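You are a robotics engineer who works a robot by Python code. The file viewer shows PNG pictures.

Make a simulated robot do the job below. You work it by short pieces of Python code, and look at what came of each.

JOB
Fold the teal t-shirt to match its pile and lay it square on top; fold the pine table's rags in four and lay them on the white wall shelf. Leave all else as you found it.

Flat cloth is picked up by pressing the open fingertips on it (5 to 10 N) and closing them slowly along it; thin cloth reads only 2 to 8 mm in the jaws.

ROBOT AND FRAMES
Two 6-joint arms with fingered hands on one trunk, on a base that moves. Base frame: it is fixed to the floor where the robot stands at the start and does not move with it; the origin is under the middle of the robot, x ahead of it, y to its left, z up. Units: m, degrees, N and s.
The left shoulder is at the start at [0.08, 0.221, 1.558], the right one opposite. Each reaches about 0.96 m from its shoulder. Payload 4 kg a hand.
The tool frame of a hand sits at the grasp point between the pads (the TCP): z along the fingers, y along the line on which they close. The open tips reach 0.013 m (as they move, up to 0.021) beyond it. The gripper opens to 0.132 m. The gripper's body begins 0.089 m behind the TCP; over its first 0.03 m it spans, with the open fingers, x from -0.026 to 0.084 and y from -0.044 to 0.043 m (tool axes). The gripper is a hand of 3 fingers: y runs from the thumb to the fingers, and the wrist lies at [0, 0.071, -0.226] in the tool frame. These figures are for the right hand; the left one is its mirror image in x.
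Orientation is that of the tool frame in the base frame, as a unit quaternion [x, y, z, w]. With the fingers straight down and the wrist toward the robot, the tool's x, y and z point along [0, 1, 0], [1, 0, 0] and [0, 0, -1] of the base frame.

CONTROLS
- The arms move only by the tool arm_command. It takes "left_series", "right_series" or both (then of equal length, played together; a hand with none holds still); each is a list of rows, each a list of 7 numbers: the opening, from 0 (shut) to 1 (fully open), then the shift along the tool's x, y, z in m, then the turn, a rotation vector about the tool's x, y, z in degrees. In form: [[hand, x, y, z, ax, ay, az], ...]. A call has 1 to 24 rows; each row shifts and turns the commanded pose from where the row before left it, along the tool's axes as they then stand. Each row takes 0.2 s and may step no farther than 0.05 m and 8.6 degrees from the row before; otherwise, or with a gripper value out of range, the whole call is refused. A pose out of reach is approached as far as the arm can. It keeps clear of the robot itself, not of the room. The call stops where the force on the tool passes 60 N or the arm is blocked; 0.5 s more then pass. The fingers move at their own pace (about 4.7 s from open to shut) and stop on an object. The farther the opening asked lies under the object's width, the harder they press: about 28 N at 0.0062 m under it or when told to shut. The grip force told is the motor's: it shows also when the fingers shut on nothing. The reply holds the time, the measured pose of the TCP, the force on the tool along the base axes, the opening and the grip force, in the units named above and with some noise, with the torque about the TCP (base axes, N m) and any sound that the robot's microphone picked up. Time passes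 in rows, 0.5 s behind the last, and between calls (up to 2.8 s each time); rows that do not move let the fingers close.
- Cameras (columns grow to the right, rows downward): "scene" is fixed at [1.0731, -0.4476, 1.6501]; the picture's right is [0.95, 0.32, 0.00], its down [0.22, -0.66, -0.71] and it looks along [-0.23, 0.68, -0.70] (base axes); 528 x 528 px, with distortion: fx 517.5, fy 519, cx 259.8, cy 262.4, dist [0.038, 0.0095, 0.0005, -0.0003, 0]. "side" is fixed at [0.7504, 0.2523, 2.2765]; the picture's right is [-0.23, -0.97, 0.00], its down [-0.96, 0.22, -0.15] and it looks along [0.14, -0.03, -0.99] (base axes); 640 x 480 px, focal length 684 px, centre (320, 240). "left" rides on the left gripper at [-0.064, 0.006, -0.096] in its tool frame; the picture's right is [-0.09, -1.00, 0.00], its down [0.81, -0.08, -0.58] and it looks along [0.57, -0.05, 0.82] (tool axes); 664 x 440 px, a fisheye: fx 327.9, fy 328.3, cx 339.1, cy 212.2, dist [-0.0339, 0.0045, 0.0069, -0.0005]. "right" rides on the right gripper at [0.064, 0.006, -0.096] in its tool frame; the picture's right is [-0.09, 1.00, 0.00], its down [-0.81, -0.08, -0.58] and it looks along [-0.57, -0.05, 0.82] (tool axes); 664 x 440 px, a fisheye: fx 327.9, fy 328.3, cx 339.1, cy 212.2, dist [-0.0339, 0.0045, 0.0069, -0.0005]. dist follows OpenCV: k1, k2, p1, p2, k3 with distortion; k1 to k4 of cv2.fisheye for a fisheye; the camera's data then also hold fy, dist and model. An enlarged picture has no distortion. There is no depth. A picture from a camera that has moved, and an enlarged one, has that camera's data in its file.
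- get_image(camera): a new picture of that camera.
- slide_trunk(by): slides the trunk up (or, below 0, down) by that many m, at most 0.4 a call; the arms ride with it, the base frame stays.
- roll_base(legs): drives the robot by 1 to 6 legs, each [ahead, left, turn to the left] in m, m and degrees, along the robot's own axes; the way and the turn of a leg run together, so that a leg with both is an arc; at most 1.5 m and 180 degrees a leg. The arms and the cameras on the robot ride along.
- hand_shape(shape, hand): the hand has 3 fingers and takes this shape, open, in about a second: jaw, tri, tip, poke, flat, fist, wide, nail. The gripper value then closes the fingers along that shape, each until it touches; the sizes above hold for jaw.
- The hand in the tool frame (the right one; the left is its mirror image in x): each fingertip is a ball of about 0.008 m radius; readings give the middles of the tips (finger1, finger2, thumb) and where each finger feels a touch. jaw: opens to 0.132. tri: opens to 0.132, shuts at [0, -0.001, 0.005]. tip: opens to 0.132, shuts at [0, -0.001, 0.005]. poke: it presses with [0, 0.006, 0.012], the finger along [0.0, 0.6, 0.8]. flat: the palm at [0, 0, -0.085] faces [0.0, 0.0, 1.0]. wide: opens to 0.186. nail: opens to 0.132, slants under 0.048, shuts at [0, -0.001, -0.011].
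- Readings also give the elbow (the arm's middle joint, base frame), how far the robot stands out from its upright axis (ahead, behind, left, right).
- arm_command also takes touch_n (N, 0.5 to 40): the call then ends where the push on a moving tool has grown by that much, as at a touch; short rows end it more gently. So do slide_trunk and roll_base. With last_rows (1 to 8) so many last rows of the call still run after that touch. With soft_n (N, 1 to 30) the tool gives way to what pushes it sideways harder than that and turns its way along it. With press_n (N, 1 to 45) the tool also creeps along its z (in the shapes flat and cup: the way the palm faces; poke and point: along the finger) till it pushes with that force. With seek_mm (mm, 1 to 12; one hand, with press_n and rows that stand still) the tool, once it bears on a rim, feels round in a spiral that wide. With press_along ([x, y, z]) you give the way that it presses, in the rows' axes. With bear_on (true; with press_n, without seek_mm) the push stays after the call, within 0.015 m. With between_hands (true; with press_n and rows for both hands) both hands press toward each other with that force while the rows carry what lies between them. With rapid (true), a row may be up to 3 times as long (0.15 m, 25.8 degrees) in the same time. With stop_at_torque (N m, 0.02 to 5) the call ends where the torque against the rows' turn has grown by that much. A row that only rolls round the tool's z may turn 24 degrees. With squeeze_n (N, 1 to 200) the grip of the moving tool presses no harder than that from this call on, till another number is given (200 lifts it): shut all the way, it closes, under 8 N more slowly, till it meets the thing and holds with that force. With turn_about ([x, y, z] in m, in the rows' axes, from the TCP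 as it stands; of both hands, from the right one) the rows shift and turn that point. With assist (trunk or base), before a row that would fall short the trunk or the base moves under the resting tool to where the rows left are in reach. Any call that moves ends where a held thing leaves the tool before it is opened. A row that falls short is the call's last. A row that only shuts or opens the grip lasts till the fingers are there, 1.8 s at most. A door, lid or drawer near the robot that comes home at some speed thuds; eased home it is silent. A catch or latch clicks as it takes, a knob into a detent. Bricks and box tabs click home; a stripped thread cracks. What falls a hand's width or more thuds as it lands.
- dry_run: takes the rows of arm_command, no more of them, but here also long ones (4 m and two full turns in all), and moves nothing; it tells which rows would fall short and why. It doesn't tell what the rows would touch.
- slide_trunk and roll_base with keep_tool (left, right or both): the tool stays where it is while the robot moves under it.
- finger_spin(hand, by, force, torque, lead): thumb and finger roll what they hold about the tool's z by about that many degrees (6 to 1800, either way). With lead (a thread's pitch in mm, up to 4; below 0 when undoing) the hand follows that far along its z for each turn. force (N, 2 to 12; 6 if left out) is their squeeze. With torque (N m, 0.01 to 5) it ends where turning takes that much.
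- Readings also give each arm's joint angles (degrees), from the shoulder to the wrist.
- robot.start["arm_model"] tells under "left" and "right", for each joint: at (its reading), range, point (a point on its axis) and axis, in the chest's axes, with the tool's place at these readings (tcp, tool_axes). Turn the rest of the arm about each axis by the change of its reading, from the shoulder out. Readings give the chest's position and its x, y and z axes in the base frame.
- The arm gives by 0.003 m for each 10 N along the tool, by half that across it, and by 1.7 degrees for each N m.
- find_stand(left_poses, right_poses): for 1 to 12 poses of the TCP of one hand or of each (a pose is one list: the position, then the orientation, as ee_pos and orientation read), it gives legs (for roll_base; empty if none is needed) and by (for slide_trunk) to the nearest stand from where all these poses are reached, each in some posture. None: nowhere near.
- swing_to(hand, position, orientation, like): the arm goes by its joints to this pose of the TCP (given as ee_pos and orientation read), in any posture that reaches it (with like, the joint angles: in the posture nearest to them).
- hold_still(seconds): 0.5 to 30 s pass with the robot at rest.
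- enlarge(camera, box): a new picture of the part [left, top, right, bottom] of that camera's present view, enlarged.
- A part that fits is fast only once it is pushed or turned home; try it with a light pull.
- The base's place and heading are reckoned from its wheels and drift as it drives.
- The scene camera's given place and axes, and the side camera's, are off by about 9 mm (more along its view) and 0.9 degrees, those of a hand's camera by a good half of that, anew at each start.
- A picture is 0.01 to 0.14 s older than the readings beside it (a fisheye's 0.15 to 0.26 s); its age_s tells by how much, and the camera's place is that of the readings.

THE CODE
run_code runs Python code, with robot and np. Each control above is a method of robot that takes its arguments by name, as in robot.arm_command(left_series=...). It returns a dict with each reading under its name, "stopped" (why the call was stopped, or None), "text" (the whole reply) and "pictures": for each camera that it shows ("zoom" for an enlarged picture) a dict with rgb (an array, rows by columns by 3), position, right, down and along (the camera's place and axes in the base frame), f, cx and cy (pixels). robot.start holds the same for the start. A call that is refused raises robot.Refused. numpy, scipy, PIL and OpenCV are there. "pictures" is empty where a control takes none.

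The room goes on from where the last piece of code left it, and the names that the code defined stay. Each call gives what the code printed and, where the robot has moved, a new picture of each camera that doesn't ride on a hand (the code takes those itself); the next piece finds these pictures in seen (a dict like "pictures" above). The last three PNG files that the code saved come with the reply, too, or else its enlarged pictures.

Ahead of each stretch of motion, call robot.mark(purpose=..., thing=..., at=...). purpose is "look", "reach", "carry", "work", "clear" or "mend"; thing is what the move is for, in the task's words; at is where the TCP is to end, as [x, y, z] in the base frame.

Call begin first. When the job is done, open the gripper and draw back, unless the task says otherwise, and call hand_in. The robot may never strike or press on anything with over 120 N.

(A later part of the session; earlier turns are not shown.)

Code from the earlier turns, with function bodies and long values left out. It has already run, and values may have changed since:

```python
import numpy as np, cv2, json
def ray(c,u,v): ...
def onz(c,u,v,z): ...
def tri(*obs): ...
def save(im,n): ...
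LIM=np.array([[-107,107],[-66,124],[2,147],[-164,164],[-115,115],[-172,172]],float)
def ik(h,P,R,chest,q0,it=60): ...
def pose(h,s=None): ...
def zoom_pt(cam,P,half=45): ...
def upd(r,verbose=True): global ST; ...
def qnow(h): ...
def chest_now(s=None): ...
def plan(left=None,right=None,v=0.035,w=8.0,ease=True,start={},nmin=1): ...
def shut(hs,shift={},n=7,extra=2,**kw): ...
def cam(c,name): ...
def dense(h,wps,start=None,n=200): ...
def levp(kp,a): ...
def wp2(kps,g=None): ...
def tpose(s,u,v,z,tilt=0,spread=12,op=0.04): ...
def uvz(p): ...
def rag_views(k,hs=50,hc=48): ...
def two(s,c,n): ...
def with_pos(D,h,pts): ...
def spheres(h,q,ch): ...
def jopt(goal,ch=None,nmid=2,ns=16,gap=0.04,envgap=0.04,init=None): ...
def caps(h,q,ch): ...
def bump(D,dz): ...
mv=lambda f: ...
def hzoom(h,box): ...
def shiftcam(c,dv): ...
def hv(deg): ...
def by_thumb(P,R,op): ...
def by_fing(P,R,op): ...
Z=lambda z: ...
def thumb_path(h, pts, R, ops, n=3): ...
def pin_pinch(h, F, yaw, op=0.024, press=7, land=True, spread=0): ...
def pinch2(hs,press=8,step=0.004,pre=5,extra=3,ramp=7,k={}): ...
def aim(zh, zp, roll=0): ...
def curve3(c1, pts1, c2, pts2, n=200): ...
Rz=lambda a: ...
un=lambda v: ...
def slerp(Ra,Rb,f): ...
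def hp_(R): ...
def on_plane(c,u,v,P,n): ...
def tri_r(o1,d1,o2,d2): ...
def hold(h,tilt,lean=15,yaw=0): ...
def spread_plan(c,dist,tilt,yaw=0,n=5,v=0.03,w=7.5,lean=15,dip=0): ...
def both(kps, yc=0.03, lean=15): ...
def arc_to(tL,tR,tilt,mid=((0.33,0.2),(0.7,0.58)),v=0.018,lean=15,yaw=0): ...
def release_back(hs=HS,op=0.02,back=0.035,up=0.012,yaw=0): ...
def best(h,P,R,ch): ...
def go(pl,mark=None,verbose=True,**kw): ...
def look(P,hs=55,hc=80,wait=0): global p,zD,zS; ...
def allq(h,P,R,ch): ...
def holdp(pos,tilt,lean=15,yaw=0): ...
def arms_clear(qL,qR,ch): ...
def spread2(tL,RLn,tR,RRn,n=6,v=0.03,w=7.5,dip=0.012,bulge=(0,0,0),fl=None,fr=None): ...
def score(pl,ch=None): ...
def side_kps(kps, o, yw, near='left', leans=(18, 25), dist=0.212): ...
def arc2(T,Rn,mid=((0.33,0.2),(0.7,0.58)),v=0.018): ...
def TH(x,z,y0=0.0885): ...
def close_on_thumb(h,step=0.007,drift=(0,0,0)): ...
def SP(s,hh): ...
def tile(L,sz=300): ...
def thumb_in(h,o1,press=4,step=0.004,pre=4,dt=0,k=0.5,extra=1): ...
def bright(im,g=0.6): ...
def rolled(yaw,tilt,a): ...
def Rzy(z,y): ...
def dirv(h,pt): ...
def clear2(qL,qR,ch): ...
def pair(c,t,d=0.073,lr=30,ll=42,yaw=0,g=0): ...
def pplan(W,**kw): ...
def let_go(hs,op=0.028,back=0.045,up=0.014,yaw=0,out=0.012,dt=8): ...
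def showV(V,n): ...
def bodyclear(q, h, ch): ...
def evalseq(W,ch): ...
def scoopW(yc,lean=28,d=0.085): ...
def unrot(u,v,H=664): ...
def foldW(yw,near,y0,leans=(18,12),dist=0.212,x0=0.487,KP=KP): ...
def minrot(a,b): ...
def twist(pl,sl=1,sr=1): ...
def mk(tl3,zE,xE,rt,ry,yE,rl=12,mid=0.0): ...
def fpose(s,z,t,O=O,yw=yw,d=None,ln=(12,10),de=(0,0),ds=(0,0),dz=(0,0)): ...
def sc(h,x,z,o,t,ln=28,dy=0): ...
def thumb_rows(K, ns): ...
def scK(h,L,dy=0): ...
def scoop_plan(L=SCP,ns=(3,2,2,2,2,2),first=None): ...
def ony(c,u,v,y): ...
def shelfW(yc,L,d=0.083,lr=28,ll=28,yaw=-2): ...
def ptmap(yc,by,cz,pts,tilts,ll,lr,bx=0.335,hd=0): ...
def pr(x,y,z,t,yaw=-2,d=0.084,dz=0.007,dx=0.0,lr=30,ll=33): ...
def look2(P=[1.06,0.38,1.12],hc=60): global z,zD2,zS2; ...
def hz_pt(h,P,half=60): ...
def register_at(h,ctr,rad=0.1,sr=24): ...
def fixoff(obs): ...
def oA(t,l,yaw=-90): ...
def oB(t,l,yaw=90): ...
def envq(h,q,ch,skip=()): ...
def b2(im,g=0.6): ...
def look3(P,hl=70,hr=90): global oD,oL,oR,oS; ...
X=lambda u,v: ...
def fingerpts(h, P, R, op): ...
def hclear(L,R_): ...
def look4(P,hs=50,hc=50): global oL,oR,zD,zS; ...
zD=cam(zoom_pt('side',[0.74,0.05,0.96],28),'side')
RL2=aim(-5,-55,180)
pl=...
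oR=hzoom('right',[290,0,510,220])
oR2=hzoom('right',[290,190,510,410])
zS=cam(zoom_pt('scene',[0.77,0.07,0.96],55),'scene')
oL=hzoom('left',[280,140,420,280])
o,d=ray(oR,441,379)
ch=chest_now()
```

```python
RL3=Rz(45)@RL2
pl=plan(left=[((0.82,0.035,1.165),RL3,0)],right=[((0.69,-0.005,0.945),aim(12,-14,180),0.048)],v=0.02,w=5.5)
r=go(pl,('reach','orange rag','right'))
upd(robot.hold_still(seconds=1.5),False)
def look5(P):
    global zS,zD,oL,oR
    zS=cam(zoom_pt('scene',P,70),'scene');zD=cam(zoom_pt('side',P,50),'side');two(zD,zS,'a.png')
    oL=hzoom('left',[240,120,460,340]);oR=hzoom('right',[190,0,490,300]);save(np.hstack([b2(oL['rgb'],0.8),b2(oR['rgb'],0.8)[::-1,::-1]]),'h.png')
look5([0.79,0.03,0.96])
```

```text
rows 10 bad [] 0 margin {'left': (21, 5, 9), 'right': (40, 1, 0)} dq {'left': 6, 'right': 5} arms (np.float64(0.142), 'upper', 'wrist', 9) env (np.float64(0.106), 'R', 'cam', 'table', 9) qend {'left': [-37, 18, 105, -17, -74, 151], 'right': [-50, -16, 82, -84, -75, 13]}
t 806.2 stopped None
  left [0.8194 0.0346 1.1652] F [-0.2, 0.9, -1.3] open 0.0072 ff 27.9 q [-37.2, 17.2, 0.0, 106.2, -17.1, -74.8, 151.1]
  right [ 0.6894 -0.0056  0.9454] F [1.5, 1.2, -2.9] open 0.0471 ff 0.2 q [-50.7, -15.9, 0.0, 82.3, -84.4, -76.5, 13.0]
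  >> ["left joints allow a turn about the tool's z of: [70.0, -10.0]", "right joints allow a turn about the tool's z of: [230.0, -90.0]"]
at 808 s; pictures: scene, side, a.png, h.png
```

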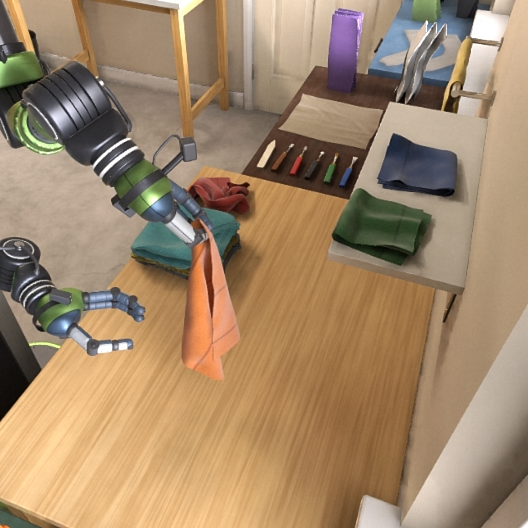

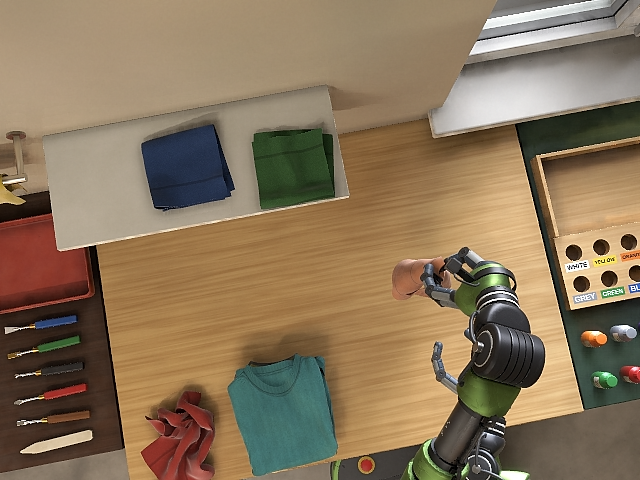

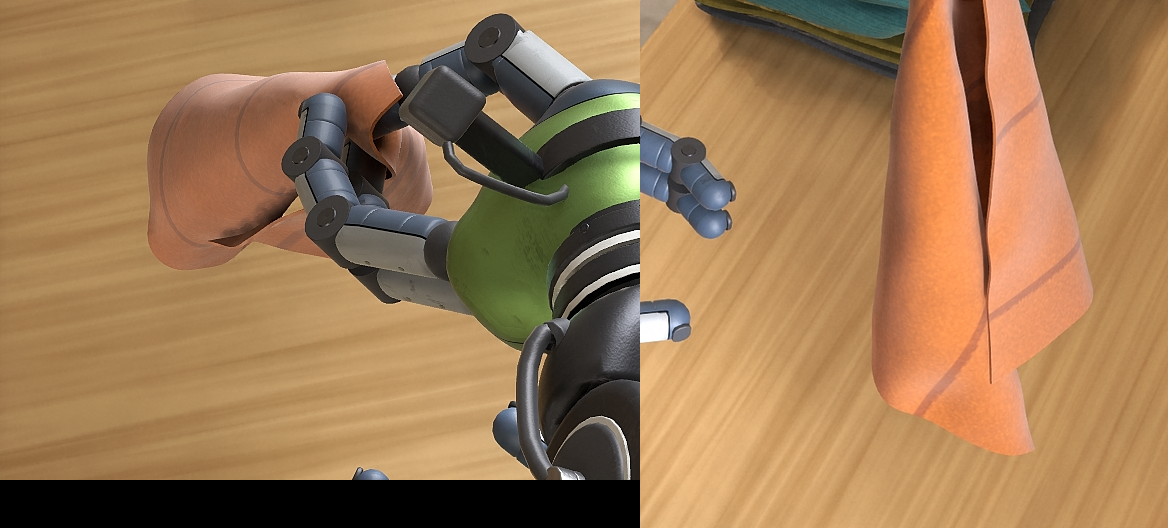

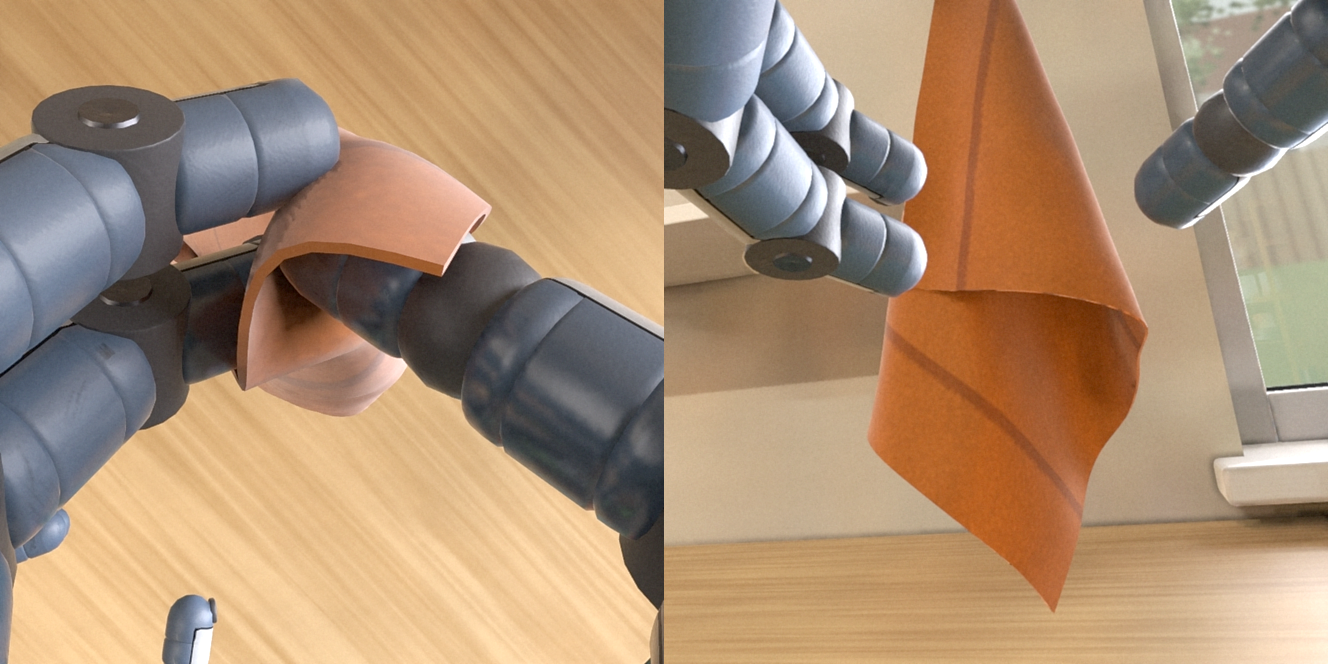

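```python
rr=lambda u,v:(oR,663-(u-664),663-v)
print('Dn',tri(rr(888,297),(zD,210,240)))
print('B',tri(rr(1137,390),(zS,991-640,383)))
print('flute',tri(rr(1147,330),(zS,915-640,415)))
for zh,zp in ((5,-25),(10,-25),(15,-30),(20,-30),(0,-20),(10,-15)):
    q,e=ik('left',[0.82,0.035,1.165],aim(zh,zp,180),chest_now(),qnow('left'));print(zh,zp,np.round(q),round(e,4),round(bodyclear(q,'left',chest_now()),3))
```

```text
Dn (array([0.8012, 0.0688, 0.9475]), [0.0021, 0.0021])
B (array([ 0.8409, -0.0146,  0.9102]), [0.0156, 0.0156])
flute (array([ 0.819 , -0.0338,  0.9258]), [0.0013, 0.0013])
5 -25 [-33.  -2. 114.   7. -41. 100.] 0.0 0.011
10 -25 [-36.  -1. 113.  -4. -41. 111.] 0.0 0.008
15 -30 [-37.   2. 112. -10. -48. 120.] 0.0001 0.007
20 -30 [-39.   4. 111. -19. -49. 129.] 0.0 0.004
0 -20 [-30.  -4. 113.  19. -36.  85.] 0.0 0.015
10 -15 [-37.  -3. 109. -13. -28. 113.] 0.0001 0.01
at 808 s; pictures: none, as the robot has not moved
```

```python
RL4=aim(5,-22,180)
pl=plan(left=[((0.82,0.035,1.17),RL4,0)],w=6.5)
r=go(pl,('work','orange rag','left'))
upd(robot.hold_still(seconds=1.0),False)
look5([0.79,0.03,0.96])
```

```text
rows 10 bad [] 0 margin {'left': (23, 5, 0)} dq {'left': 8} arms (np.float64(0.142), 'upper', 'wrist', 0) env (np.float64(0.108), 'R', 'cam', 'table', 0) qend {'left': [-33, -3, 114, 6, -38, 99]}
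t 810.8 stopped None
  left [0.8205 0.0358 1.1706] F [1.7, 2.6, -1.3] open 0.0065 ff 28.2 q [-33.5, -3.0, 0.0, 114.5, 5.4, -38.1, 99.2]
  right [ 0.69   -0.0052  0.9456] F [1.1, 1.5, -2.7] open 0.0471 ff 0.0 q [-50.5, -15.8, 0.0, 82.4, -84.4, -76.3, 12.8]
  >> ["left joints allow a turn about the tool's z of: [310.0, -20.0]"]
at 812 s; pictures: scene, side, a.png, h.png
```

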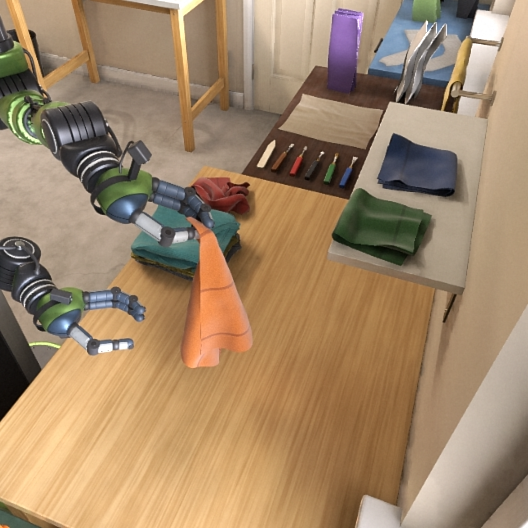

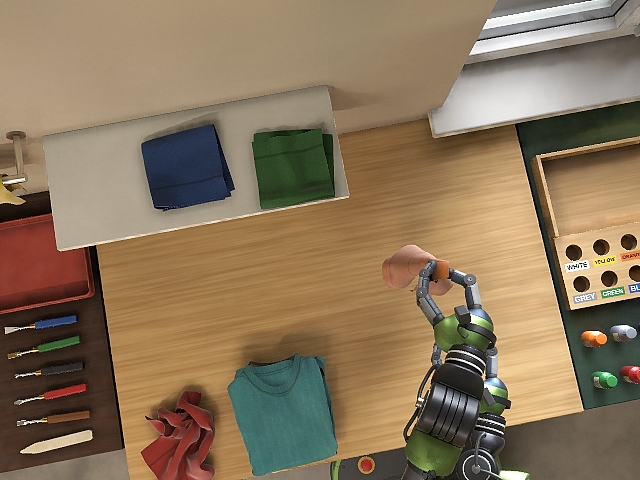

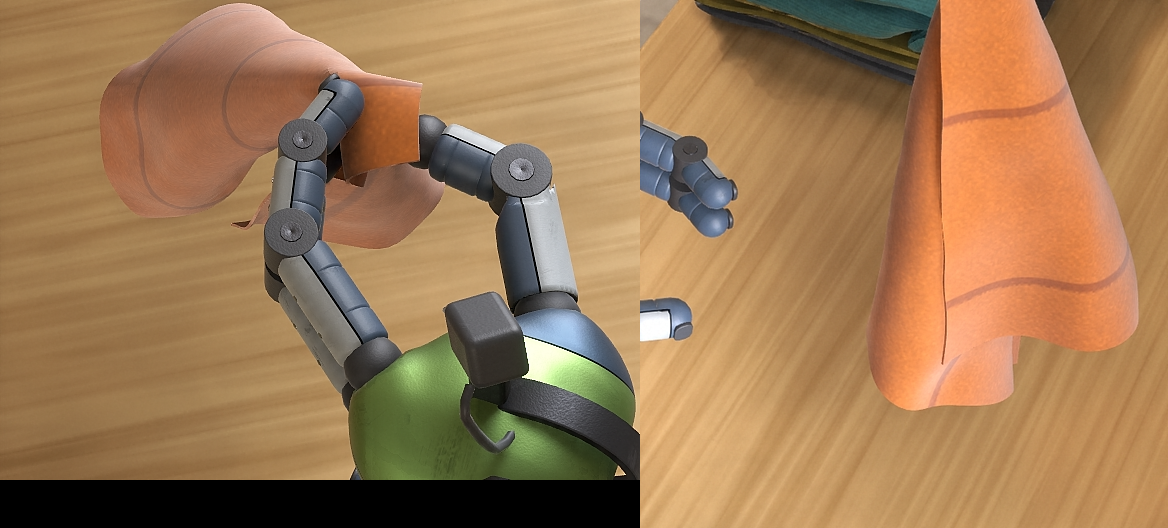

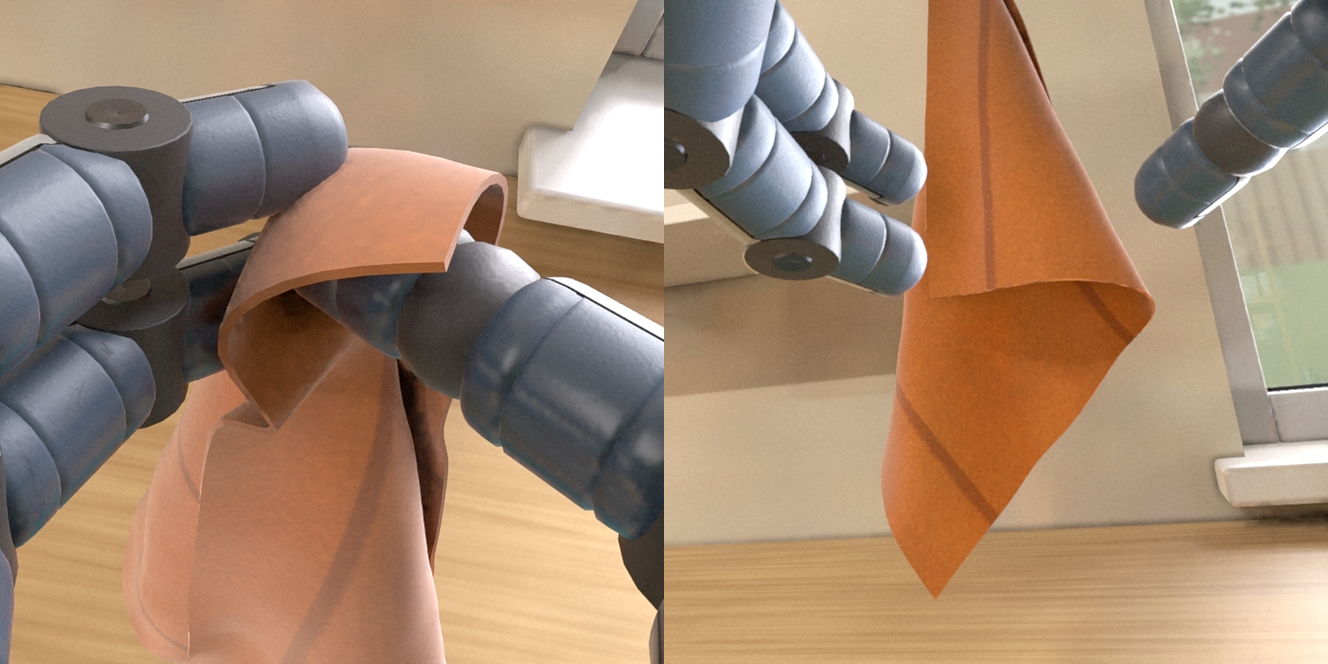

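```python
Dn=tri(rr(930,297),(zD,232,225),(oL,190,657));print('Dn',Dn)
eD=[(232,225),(262,232),(300,240),(340,246),(390,248),(425,222),(443,185)]
cv=curve3(oR,[(663-(u-664),663-v) for u,v in [(992,288),(1050,281),(1100,280),(1140,292)]],zD,eD)
ch=chest_now();PL=pose('left')[0];rel=Dn[0]-PL;print(rel)
for P in ((0.84,0.02,1.17),(0.86,0.0,1.17),(0.86,0.04,1.17)):
    for zh in (25,35):
        q,e=ik('left',P,aim(zh,-26,180),ch,qnow('left')+[0,0,0,-40,0,40]);print(P,zh,np.round(q),round(e,4),round(bodyclear(q,'left',ch),3))
    T=np.array(P)+Rz(25)@rel+[0.005,-0.018,0.02]
    for zh in (0,-8,-15):
        out=[]
        for back in (0.05,0):
            R=aim(zh,-15,180);q,e=ik('right',T-R[:,2]*back,R,ch,qnow('right'));out.append((np.round(q).astype(int).tolist(),round(e,4),round(float(bodyclear(q,'right',ch)),3)))
        print('   R',zh,out)
```

```text
Dn (array([0.8059, 0.0546, 0.9463]), [0.0005, 0.0019, 0.0015])
(335, 375) [318. 243.] [0.7915 0.0243 0.9448] 0.0
(277, 382) [379. 248.] [0.7842 0.0005 0.9436] 0.0001
(227, 383) [420. 226.] [ 0.789  -0.018   0.9428] 0.0
(187, 371) [443. 185.] [ 0.8032 -0.0326  0.9388] 0.0004
[-0.0146  0.0187 -0.2242]
(0.84, 0.02, 1.17) 25 [-42.   9. 103. -31. -48. 138.] 0.0 0.004
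(0.84, 0.02, 1.17) 35 [-45.  13.  97. -44. -54. 151.] 0.0 0.001
   R 0 [([-45, -1, 76, -80, -83, 5], np.float64(0.0), 0.036), ([-40, 5, 65, -82, -77, 8], np.float64(0.0), 0.018)]
   R -8 [([-47, 4, 69, -77, -92, 8], np.float64(0.0), 0.018), ([-42, 10, 59, -79, -86, 11], np.float64(0.0001), 0.004)]
   R -15 [([-48, 10, 62, -74, -100, 11], np.float64(0.0002), -0.001), ([-43, 16, 51, -76, -93, 14], np.float64(0.0), 0.008)]
(0.86, 0.0, 1.17) 25 [-42.  13.  98. -32. -46. 139.] 0.0 0.004
(0.86, 0.0, 1.17) 35 [-45.  17.  91. -45. -53. 153.] 0.0 0.009
   R 0 [([-40, -1, 75, -81, -78, 4], np.float64(0.0), 0.037), ([-35, 6, 64, -83, -73, 7], np.float64(0.0001), 0.02)]
   R -8 [([-43, 4, 69, -78, -88, 7], np.float64(0.0), 0.021), ([-38, 11, 58, -80, -83, 10], np.float64(0.0001), 0.009)]
   R -15 [([-45, 10, 62, -76, -96, 10], np.float64(0.0001), 0.002), ([-39, 16, 51, -77, -90, 14], np.float64(0.0), 0.014)]
(0.86, 0.04, 1.17) 25 [-38.   9. 103. -27. -46. 134.] 0.0 0.01
(0.86, 0.04, 1.17) 35 [-41.  13.  97. -41. -51. 148.] 0.0 0.006
   R 0 [([-45, 3, 70, -80, -83, 5], np.float64(0.0), 0.022), ([-40, 10, 59, -82, -77, 9], np.float64(0.0001), 0.006)]
   R -8 [([-47, 9, 63, -77, -92, 9], np.float64(0.0), 0.002), ([-42, 16, 51, -79, -86, 13], np.float64(0.0), 0.01)]
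   R -15 [([-48, 15, 55, -74, -99, 13], np.float64(0.0), -0.001), ([-43, 22, 41, -76, -93, 18], np.float64(0.0001), 0.028)]
at 812 s; pictures: none, as the robot has not moved
```

```python
res=[]
for P in ((0.80,0.0,1.17),(0.82,0.035,1.17),(0.80,-0.05,1.17),(0.84,-0.03,1.17)):
  for lh in (5,15,25):
    qL,e=ik('left',P,aim(lh,-22,180),ch,qnow('left')+[0,0,0,-(lh-5)*1.5,0,(lh-5)*1.5])
    if e>1e-3: continue
    bl=bodyclear(qL,'left',ch)
    T=np.array(P)+Rz(lh-5)@(rel+[-0.009,-0.018,0.02])
    for zh in (-15,-25,-35,-45):
      for zp in (-15,-30,-45):
        R=aim(zh,zp,180);worst=None;q=qnow('right');okk=True;m=99;bc=9;cl=9
        for back in (0.04,0):
            q,e=ik('right',T-R[:,2]*back,R,ch,q)
            if e>1e-3: okk=False;break
            m=min(m,np.minimum(q-LIM[:,0],LIM[:,1]-q).min());bc=min(bc,bodyclear(q,'right',ch));cl=min(cl,clear2(qL,q,ch)[0])
        if okk: res.append((65+(lh-5)-(zh+90),P,lh,zh,zp,round(m),round(float(bc),3),round(float(bl),3),float(cl)))
res.sort(key=lambda x:-x[0])
for x in res[:45]: print(x)
```

```text
(30, (0.8, -0.05, 1.17), 25, -35, -15, 0, -0.001, -0.006, 0.002)
(30, (0.84, -0.03, 1.17), 25, -35, -15, 3, 0.024, -0.002, -0.029)
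(30, (0.84, -0.03, 1.17), 25, -35, -30, 2, 0.014, -0.002, -0.02)
(20, (0.8, 0.0, 1.17), 25, -25, -15, 4, -0.005, -0.002, 0.018)
(20, (0.8, 0.0, 1.17), 25, -25, -30, 4, 0.002, -0.002, -0.002)
(20, (0.8, 0.0, 1.17), 25, -25, -45, 1, 0.005, -0.002, -0.027)
(20, (0.82, 0.035, 1.17), 25, -25, -15, 5, 0.001, 0.002, -0.004)
(20, (0.82, 0.035, 1.17), 25, -25, -30, 4, -0.001, 0.002, -0.01)
(20, (0.82, 0.035, 1.17), 25, -25, -45, 1, 0.007, 0.002, -0.034)
(20, (0.8, -0.05, 1.17), 25, -25, -15, 8, 0.01, -0.006, 0.032)
(20, (0.8, -0.05, 1.17), 25, -25, -30, 8, 0.018, -0.006, 0.006)
(20, (0.8, -0.05, 1.17), 25, -25, -45, 5, 0.018, -0.006, -0.022)
(20, (0.84, -0.03, 1.17), 15, -35, -15, 3, 0.025, 0.003, -0.019)
(20, (0.84, -0.03, 1.17), 15, -35, -30, 2, 0.015, 0.003, -0.015)
(20, (0.84, -0.03, 1.17), 25, -25, -15, 10, 0.001, -0.002, 0.015)
(20, (0.84, -0.03, 1.17), 25, -25, -30, 10, 0.006, -0.002, -0.002)
(20, (0.84, -0.03, 1.17), 25, -25, -45, 7, 0.011, -0.002, -0.028)
(10, (0.8, 0.0, 1.17), 15, -25, -15, 4, -0.005, -0.001, 0.031)
(10, (0.8, 0.0, 1.17), 15, -25, -30, 3, 0.002, -0.001, 0.008)
(10, (0.8, 0.0, 1.17), 15, -25, -45, 1, 0.004, -0.001, -0.02)
(10, (0.8, 0.0, 1.17), 25, -15, -15, 13, 0.01, -0.002, 0.046)
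(10, (0.8, 0.0, 1.17), 25, -15, -30, 13, 0.016, -0.002, 0.011)
(10, (0.8, 0.0, 1.17), 25, -15, -45, 9, 0.015, -0.002, -0.021)
(10, (0.82, 0.035, 1.17), 15, -25, -15, 5, 0.001, 0.005, 0.007)
(10, (0.82, 0.035, 1.17), 15, -25, -30, 4, -0.001, 0.005, -0.002)
(10, (0.82, 0.035, 1.17), 15, -25, -45, 1, 0.007, 0.005, -0.025)
(10, (0.82, 0.035, 1.17), 25, -15, -15, 13, -0.003, 0.002, 0.032)
(10, (0.82, 0.035, 1.17), 25, -15, -30, 12, 0.001, 0.002, 0.005)
(10, (0.82, 0.035, 1.17), 25, -15, -45, 9, 0.003, 0.002, -0.025)
(10, (0.8, -0.05, 1.17), 15, -25, -15, 8, 0.009, -0.003, 0.04)
(10, (0.8, -0.05, 1.17), 15, -25, -30, 7, 0.017, -0.003, 0.01)
(10, (0.8, -0.05, 1.17), 15, -25, -45, 5, 0.017, -0.003, -0.019)
(10, (0.8, -0.05, 1.17), 25, -15, -15, 18, 0.032, -0.006, 0.053)
(10, (0.8, -0.05, 1.17), 25, -15, -30, 18, 0.031, -0.006, 0.016)
(10, (0.8, -0.05, 1.17), 25, -15, -45, 14, 0.024, -0.006, -0.018)
(10, (0.84, -0.03, 1.17), 5, -35, -15, 3, 0.027, 0.008, -0.007)
(10, (0.84, -0.03, 1.17), 5, -35, -30, 2, 0.016, 0.008, -0.005)
(10, (0.84, -0.03, 1.17), 15, -25, -15, 10, 0.0, 0.003, 0.024)
(10, (0.84, -0.03, 1.17), 15, -25, -30, 9, 0.005, 0.003, 0.004)
(10, (0.84, -0.03, 1.17), 15, -25, -45, 6, 0.011, 0.003, -0.023)
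(10, (0.84, -0.03, 1.17), 25, -15, -15, 20, 0.011, -0.002, 0.044)
(10, (0.84, -0.03, 1.17), 25, -15, -30, 19, 0.016, -0.002, 0.013)
(10, (0.84, -0.03, 1.17), 25, -15, -45, 15, 0.017, -0.002, -0.021)
(0, (0.8, 0.0, 1.17), 5, -25, -15, 4, -0.006, 0.003, 0.042)
(0, (0.8, 0.0, 1.17), 5, -25, -30, 3, 0.0, 0.003, 0.014)
at 812 s; pictures: none, as the robot has not moved
```

```python
RL5=aim(-5,-22,280)
pl=plan(left=[((0.815,0.04,1.172),aim(0,-20,230),0),((0.81,0.045,1.172),RL5,0)],w=8.3)
r=go(pl,('work','orange rag','left'))
upd(robot.hold_still(seconds=1.0),False)
look5([0.80,0.04,0.96])
```

```text
rows 15 bad [] 0 margin {'left': (16, 4, 13)} dq {'left': 7} arms (np.float64(0.147), 'fore', 'wrist', 0) env (np.float64(0.108), 'R', 'cam', 'table', 0) qend {'left': [-36, 7, 115, -20, -99, 18]}
t 815.7 stopped None
  left [0.8097 0.0445 1.1715] F [1.6, 2.8, -1.8] open 0.0057 ff 28.1 q [-36.7, 6.4, 0.0, 115.4, -20.5, -99.8, 18.4]
  right [ 0.69   -0.0054  0.9455] F [1.1, 1.7, -2.9] open 0.0471 ff 0.1 q [-50.5, -15.8, 0.0, 82.4, -84.4, -76.4, 12.8]
  >> ["left joints allow a turn about the tool's z of: [200.0, -140.0]"]
at 819 s; pictures: scene, side, a.png, h.png
```

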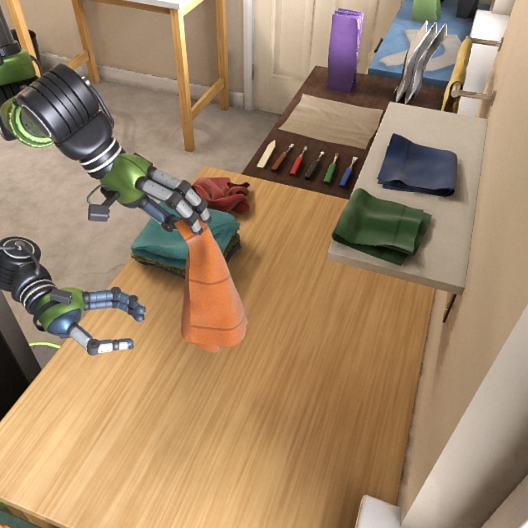

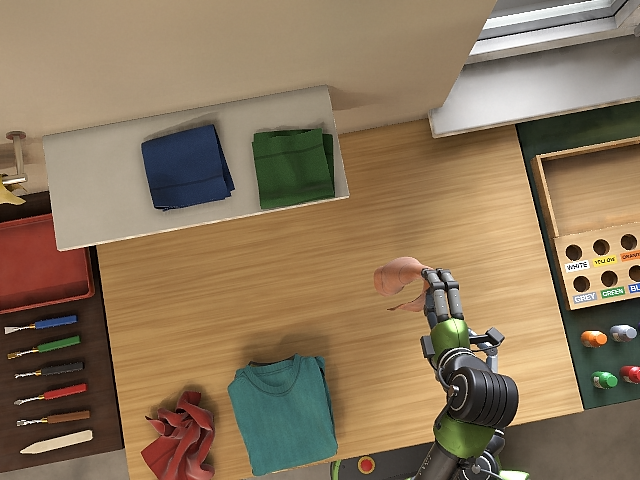

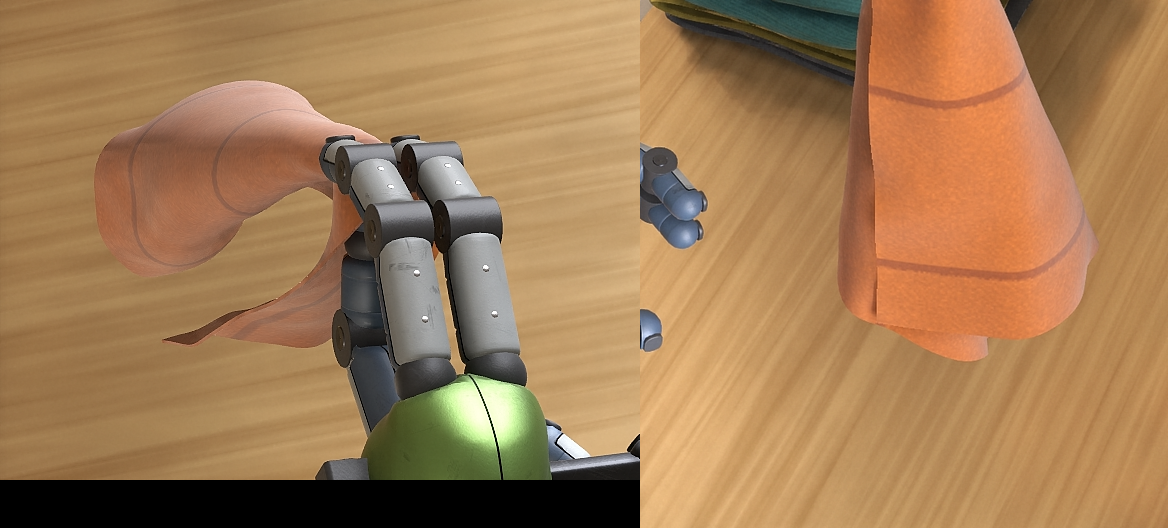

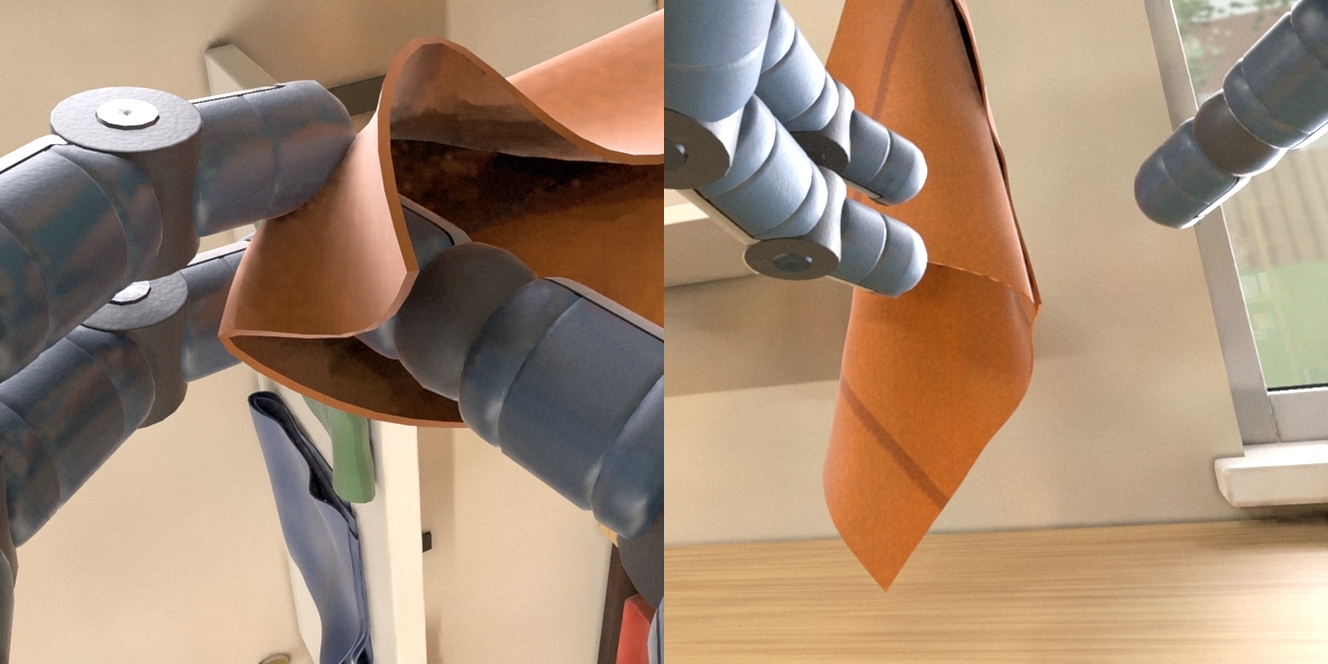

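```python
Dn=tri((zD,162,340),(oL,0,0)) if False else None
oL=hzoom('left',[400,0,664,300]);save(b2(oL['rgb'],0.8),'h.png')
for P in ((0.81,0.045,1.172),(0.83,0.0,1.16)):
  for zp in (-10,-22):
    for ro in (260,280,310,340):
        out=[]
        for zh in (5,15,25,35):
            q,e=ik('left',P,aim(zh,zp,ro),ch,qnow('left')+[-5,0,0,-25,0,0]);out.append('--' if e>1e-3 else '%d:%d/%.3f'%(zh,np.minimum(q-LIM[:,0],LIM[:,1]-q).min(),bodyclear(q,'left',ch)))
        print(P,zp,ro,out)
```

```text
(0.81, 0.045, 1.172) -10 260 ['5:34/0.003', '15:29/0.002', '25:24/-0.000', '35:19/0.003']
(0.81, 0.045, 1.172) -10 280 ['5:25/0.001', '15:19/0.000', '25:13/0.000', '35:8/0.011']
(0.81, 0.045, 1.172) -10 310 ['5:17/-0.000', '15:9/-0.002', '25:2/0.006', '--']
(0.81, 0.045, 1.172) -10 340 ['5:16/-0.000', '15:6/-0.003', '--', '--']
(0.81, 0.045, 1.172) -22 260 ['5:19/0.007', '15:17/0.006', '25:14/0.006', '35:12/0.014']
(0.81, 0.045, 1.172) -22 280 ['5:12/0.006', '15:8/0.005', '25:4/0.012', '35:1/0.025']
(0.81, 0.045, 1.172) -22 310 ['5:7/0.002', '15:0/0.006', '--', '--']
(0.81, 0.045, 1.172) -22 340 ['5:9/-0.001', '15:1/0.004', '--', '--']
(0.83, 0.0, 1.16) -10 260 ['5:36/0.003', '15:31/-0.001', '25:27/0.004', '35:23/0.017']
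(0.83, 0.0, 1.16) -10 280 ['5:27/0.001', '15:21/0.002', '25:16/0.012', '35:12/0.030']
(0.83, 0.0, 1.16) -10 310 ['5:18/-0.001', '15:11/0.007', '25:4/0.024', '--']
(0.83, 0.0, 1.16) -10 340 ['5:16/-0.002', '15:6/0.010', '--', '--']
(0.83, 0.0, 1.16) -22 260 ['5:22/0.006', '15:20/0.009', '25:18/0.018', '35:16/0.031']
(0.83, 0.0, 1.16) -22 280 ['5:14/0.008', '15:11/0.015', '25:8/0.028', '35:5/0.044']
(0.83, 0.0, 1.16) -22 310 ['5:8/0.009', '15:3/0.021', '--', '--']
(0.83, 0.0, 1.16) -22 340 ['5:10/0.006', '15:2/0.020', '--', '--']
at 822 s; pictures: h.png
```

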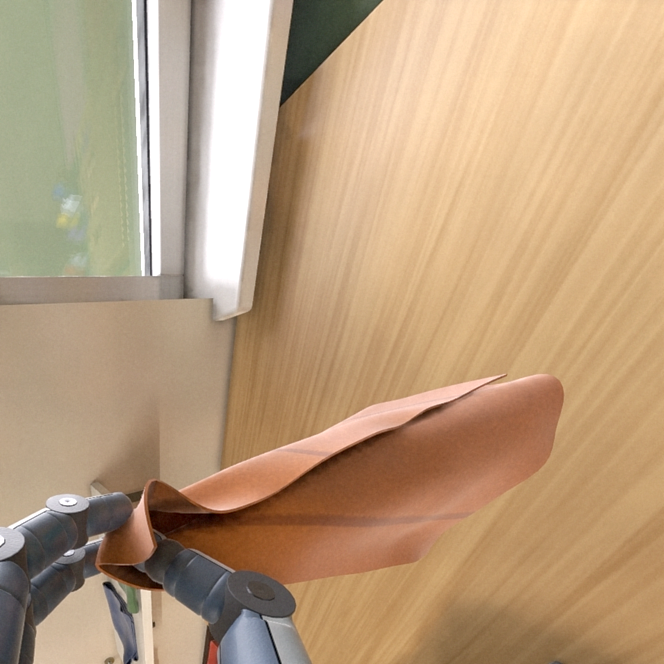

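```python
print(onz(zD,162,340,0.96))
RL6=aim(35,-12,275)
pl=plan(left=[((0.835,-0.005,1.17),RL6,0)],right=[((0.70,-0.005,0.96),aim(0,-14,180),0.046)],w=6)
r=go(pl,('reach','orange rag','right'))
upd(robot.hold_still(seconds=1.0),False)
look5([0.80,0.0,0.96])
```

```text
[0.7774 0.1077 0.96  ]
rows 9 bad [] 0 margin {'left': (13, 4, 6), 'right': (25, 4, 8)} dq {'left': 7, 'right': 2} arms (np.float64(0.1), 'upper', 'wrist', 7) env (np.float64(0.107), 'R', 'cam', 'table', 0) qend {'left': [-49, 27, 79, -39, -102, 71], 'right': [-53, -10, 80, -79, -90, 11]}
t 828.5 stopped None
  left [ 0.8349 -0.0057  1.1705] F [2.6, 2.6, -1.9] open 0.0057 ff 28.3 q [-48.9, 26.8, 0.0, 80.3, -39.1, -102.5, 70.8]
  right [ 0.6996 -0.0047  0.96  ] F [1.1, 1.0, -2.9] open 0.0456 ff 0.0 q [-53.7, -9.9, 0.0, 80.3, -78.3, -90.6, 11.1]
  >> ["left joints allow a turn about the tool's z of: [30.0, -100.0]", "right joints allow a turn about the tool's z of: [150.0, -120.0]"]
at 832 s; pictures: scene, side, a.png, h.png
```

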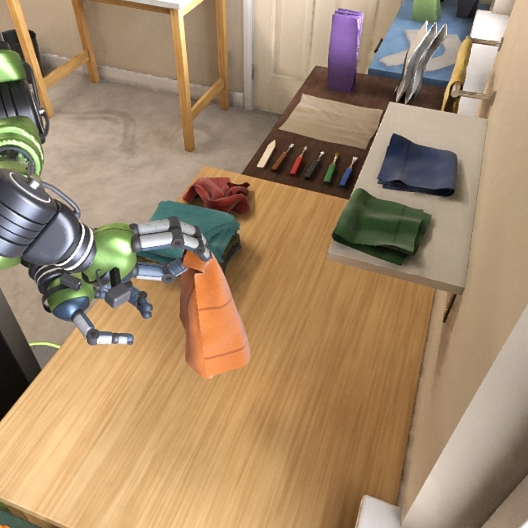

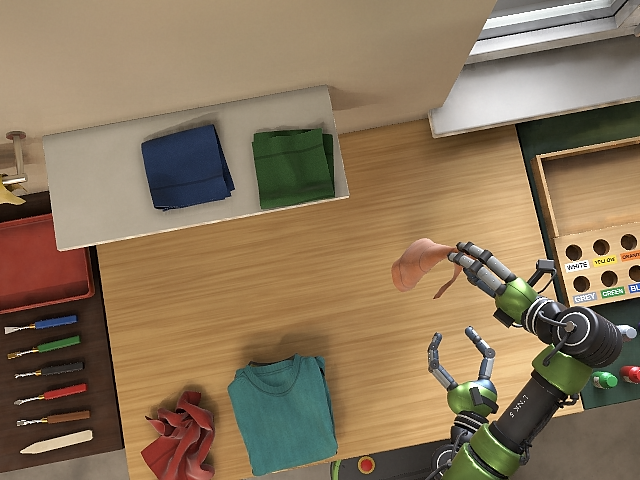

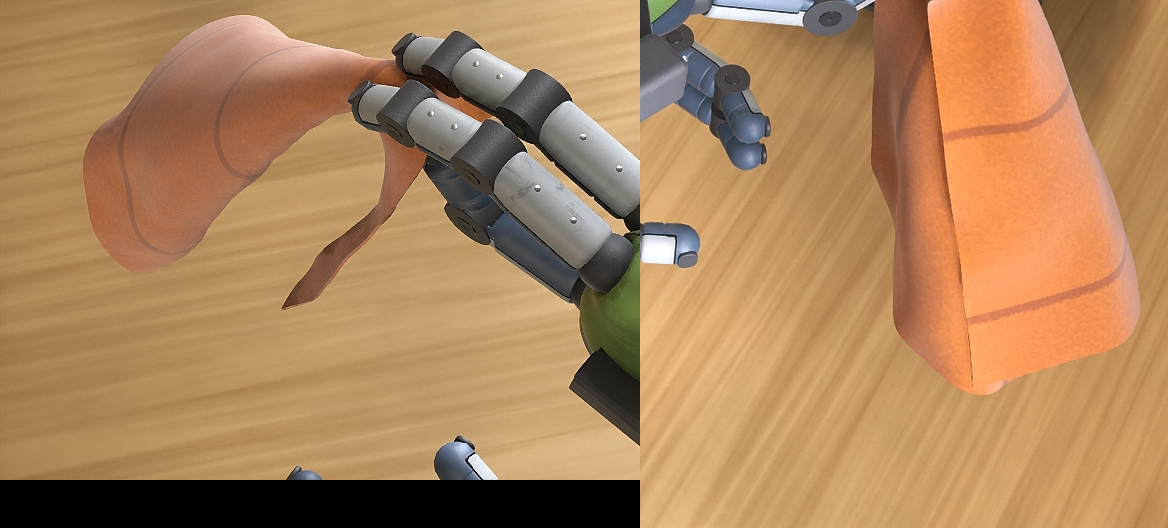

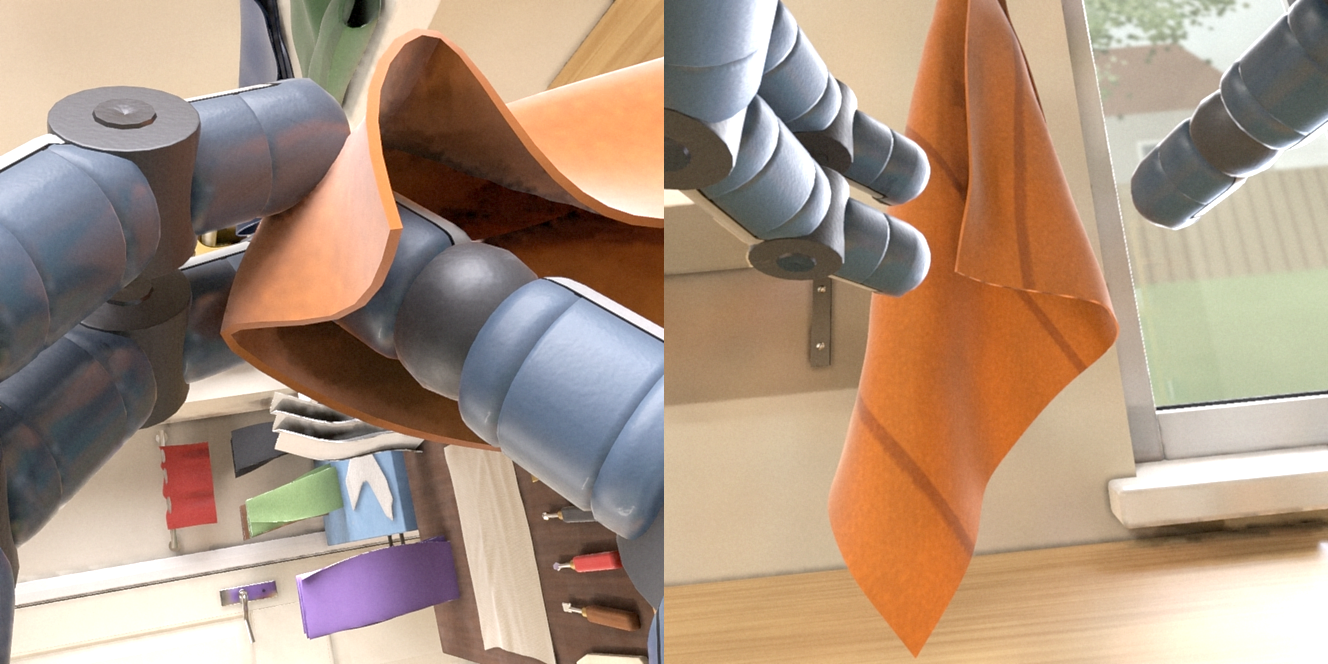

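```python
Dn=tri(rr(956,273),(zD,282,309),(zS,872-640,160));print('Dn',Dn,tri(rr(956,273),(zD,282,309)))
ro=lambda L:[(663-(u-664),663-v) for u,v in L]
print('bottom');cb=curve3(oR,ro([(985,283),(1025,291),(1070,298),(1105,307)]),zD,[(282,309),(315,298),(345,262),(375,235),(398,205),(425,165)])
print('up');cu=curve3(oR,ro([(960,240),(966,190),(970,150)]),zD,[(282,309),(300,280),(322,250),(355,225),(380,205),(386,170)])
print(np.linalg.norm(Dn[0]-pose('left')[0]))
```

```text
Dn (array([0.7764, 0.0215, 0.967 ]), [0.0088, 0.0036, 0.0106]) (array([0.7798, 0.0176, 0.9601]), [0.0011, 0.0011])
bottom
(342, 380) [309. 300.] [0.781  0.0066 0.9562] 0.0001
(302, 372) [338. 271.] [ 0.7898 -0.008   0.9538] 0.0001
(257, 365) [374. 236.] [ 0.8002 -0.026   0.9516] 0.0001
(222, 356) [403. 198.] [ 0.8127 -0.0418  0.9488] 0.0
up
(367, 423) [294. 290.] [0.7858 0.0147 0.9739] 0.0
(361, 473) [308. 269.] [0.792  0.0113 0.9958] 0.0
(357, 513) [321. 251.] [0.7968 0.0086 1.0154] 0.0
0.2133302236717261
at 832 s; pictures: none, as the robot has not moved
```

```python
RD=aim(-13,-14,176);TD=np.array([0.7945,-0.004,0.9755])-RD[:,2]*0.0045
pl=plan(right=[(TD-RD[:,2]*0.04+RD[:,1]*0.006,RD,0.05),(TD+RD[:,1]*0.002,RD,0.048)],v=0.018)
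r=go(pl,('reach','orange rag','right'))
look5([0.79,0.0,0.97])
```

```text
rows 7 bad [] 0 margin {'right': (15, 4, 3)} dq {'right': 5} arms (np.float64(0.054), 'fore', 'fore', 5) env (np.float64(0.127), 'R', 'cam', 'table', 0) qend {'right': [-45, 7, 63, -80, -95, 8]}
t 837.0 stopped None
  left [ 0.835  -0.0054  1.1703] F [2.9, 3.2, -1.9] open 0.0057 ff 28.4 q [-49.0, 26.7, 0.0, 80.4, -39.1, -102.5, 70.8]
  right [ 0.7911 -0.0003  0.9763] F [0.9, 0.5, -3.1] open 0.0475 ff 0.1 q [-45.1, 7.0, 0.0, 63.9, -79.7, -95.3, 8.1]
  >> ["right joints allow a turn about the tool's z of: [330.0, -180.0]"]
at 839 s; pictures: scene, side, a.png, h.png
```

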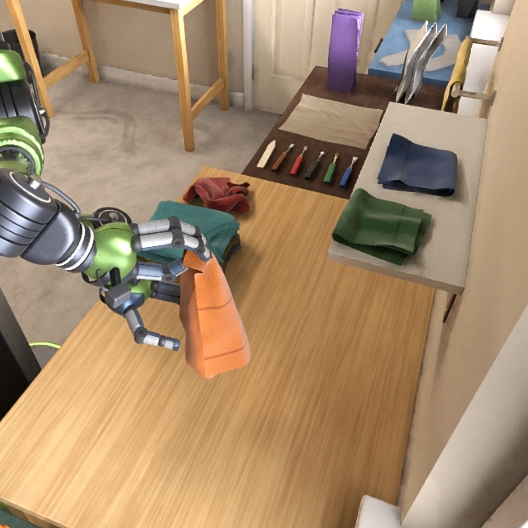

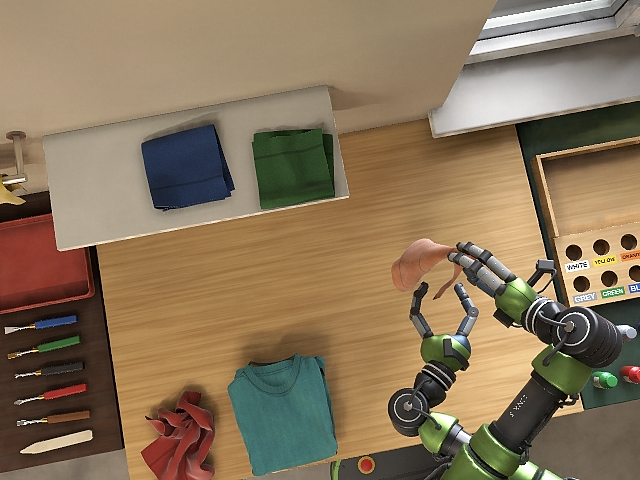

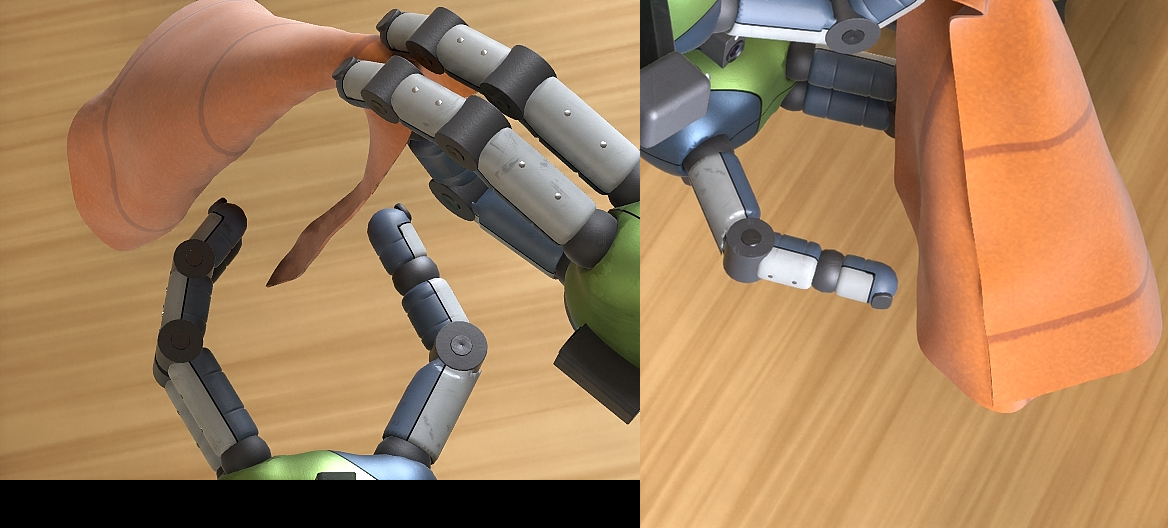

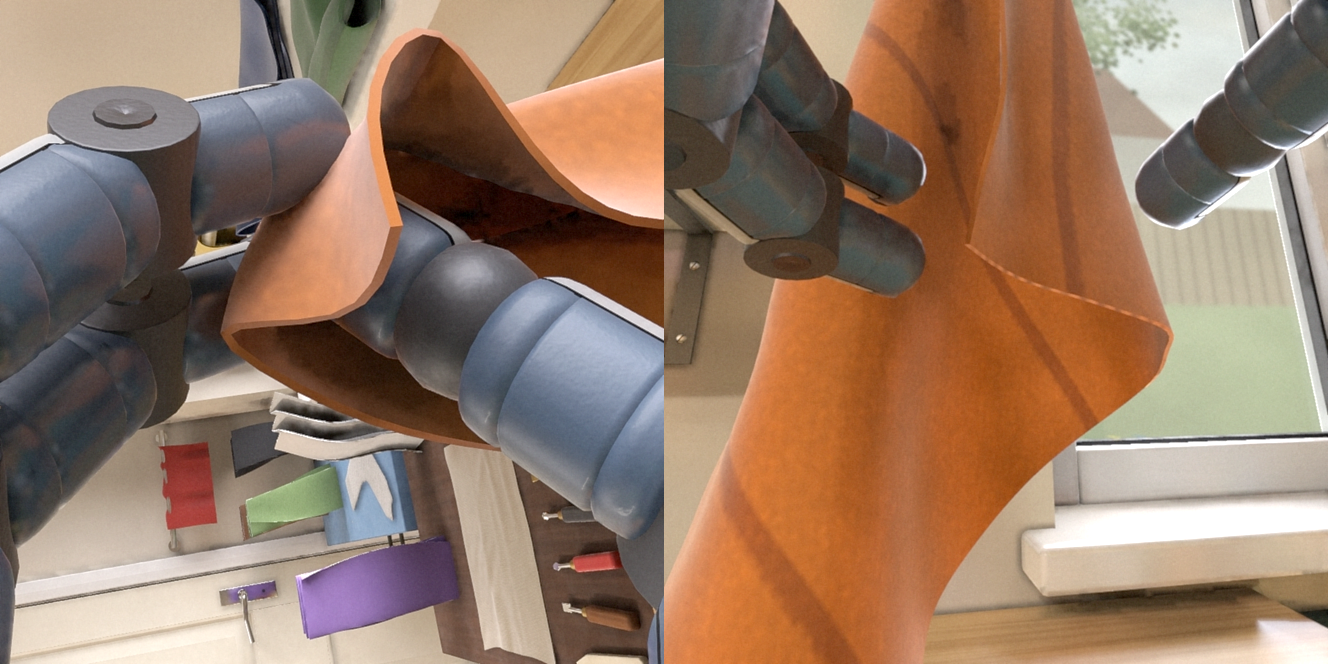

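```python
robot.mark(purpose='reach',thing='orange rag',at=[0.79,-0.002,0.976])
r=shut(['right'],{'right':-RD[:,1]*0.002-RD[:,2]*0.001},n=7,extra=2)
look5([0.79,0.0,0.97])
```

```text
t 841.9 stopped None
  left [ 0.8349 -0.0054  1.1704] F [2.8, 2.8, -2.1] open 0.0057 ff 28.1 q [-49.0, 26.7, 0.0, 80.4, -39.1, -102.5, 70.8]
  right [ 0.7899 -0.0025  0.9766] F [1.1, 0.9, -2.9] open 0.0099 ff 27.9 q [-45.0, 6.6, 0.0, 64.5, -79.8, -95.2, 7.8]
right [[0.012, 0.0063, 0.0018], [-0.0108, 0.0066, 0.0022], [-0.0007, -0.005, -0.0014]]
at 844 s; pictures: scene, side, a.png, h.png
```

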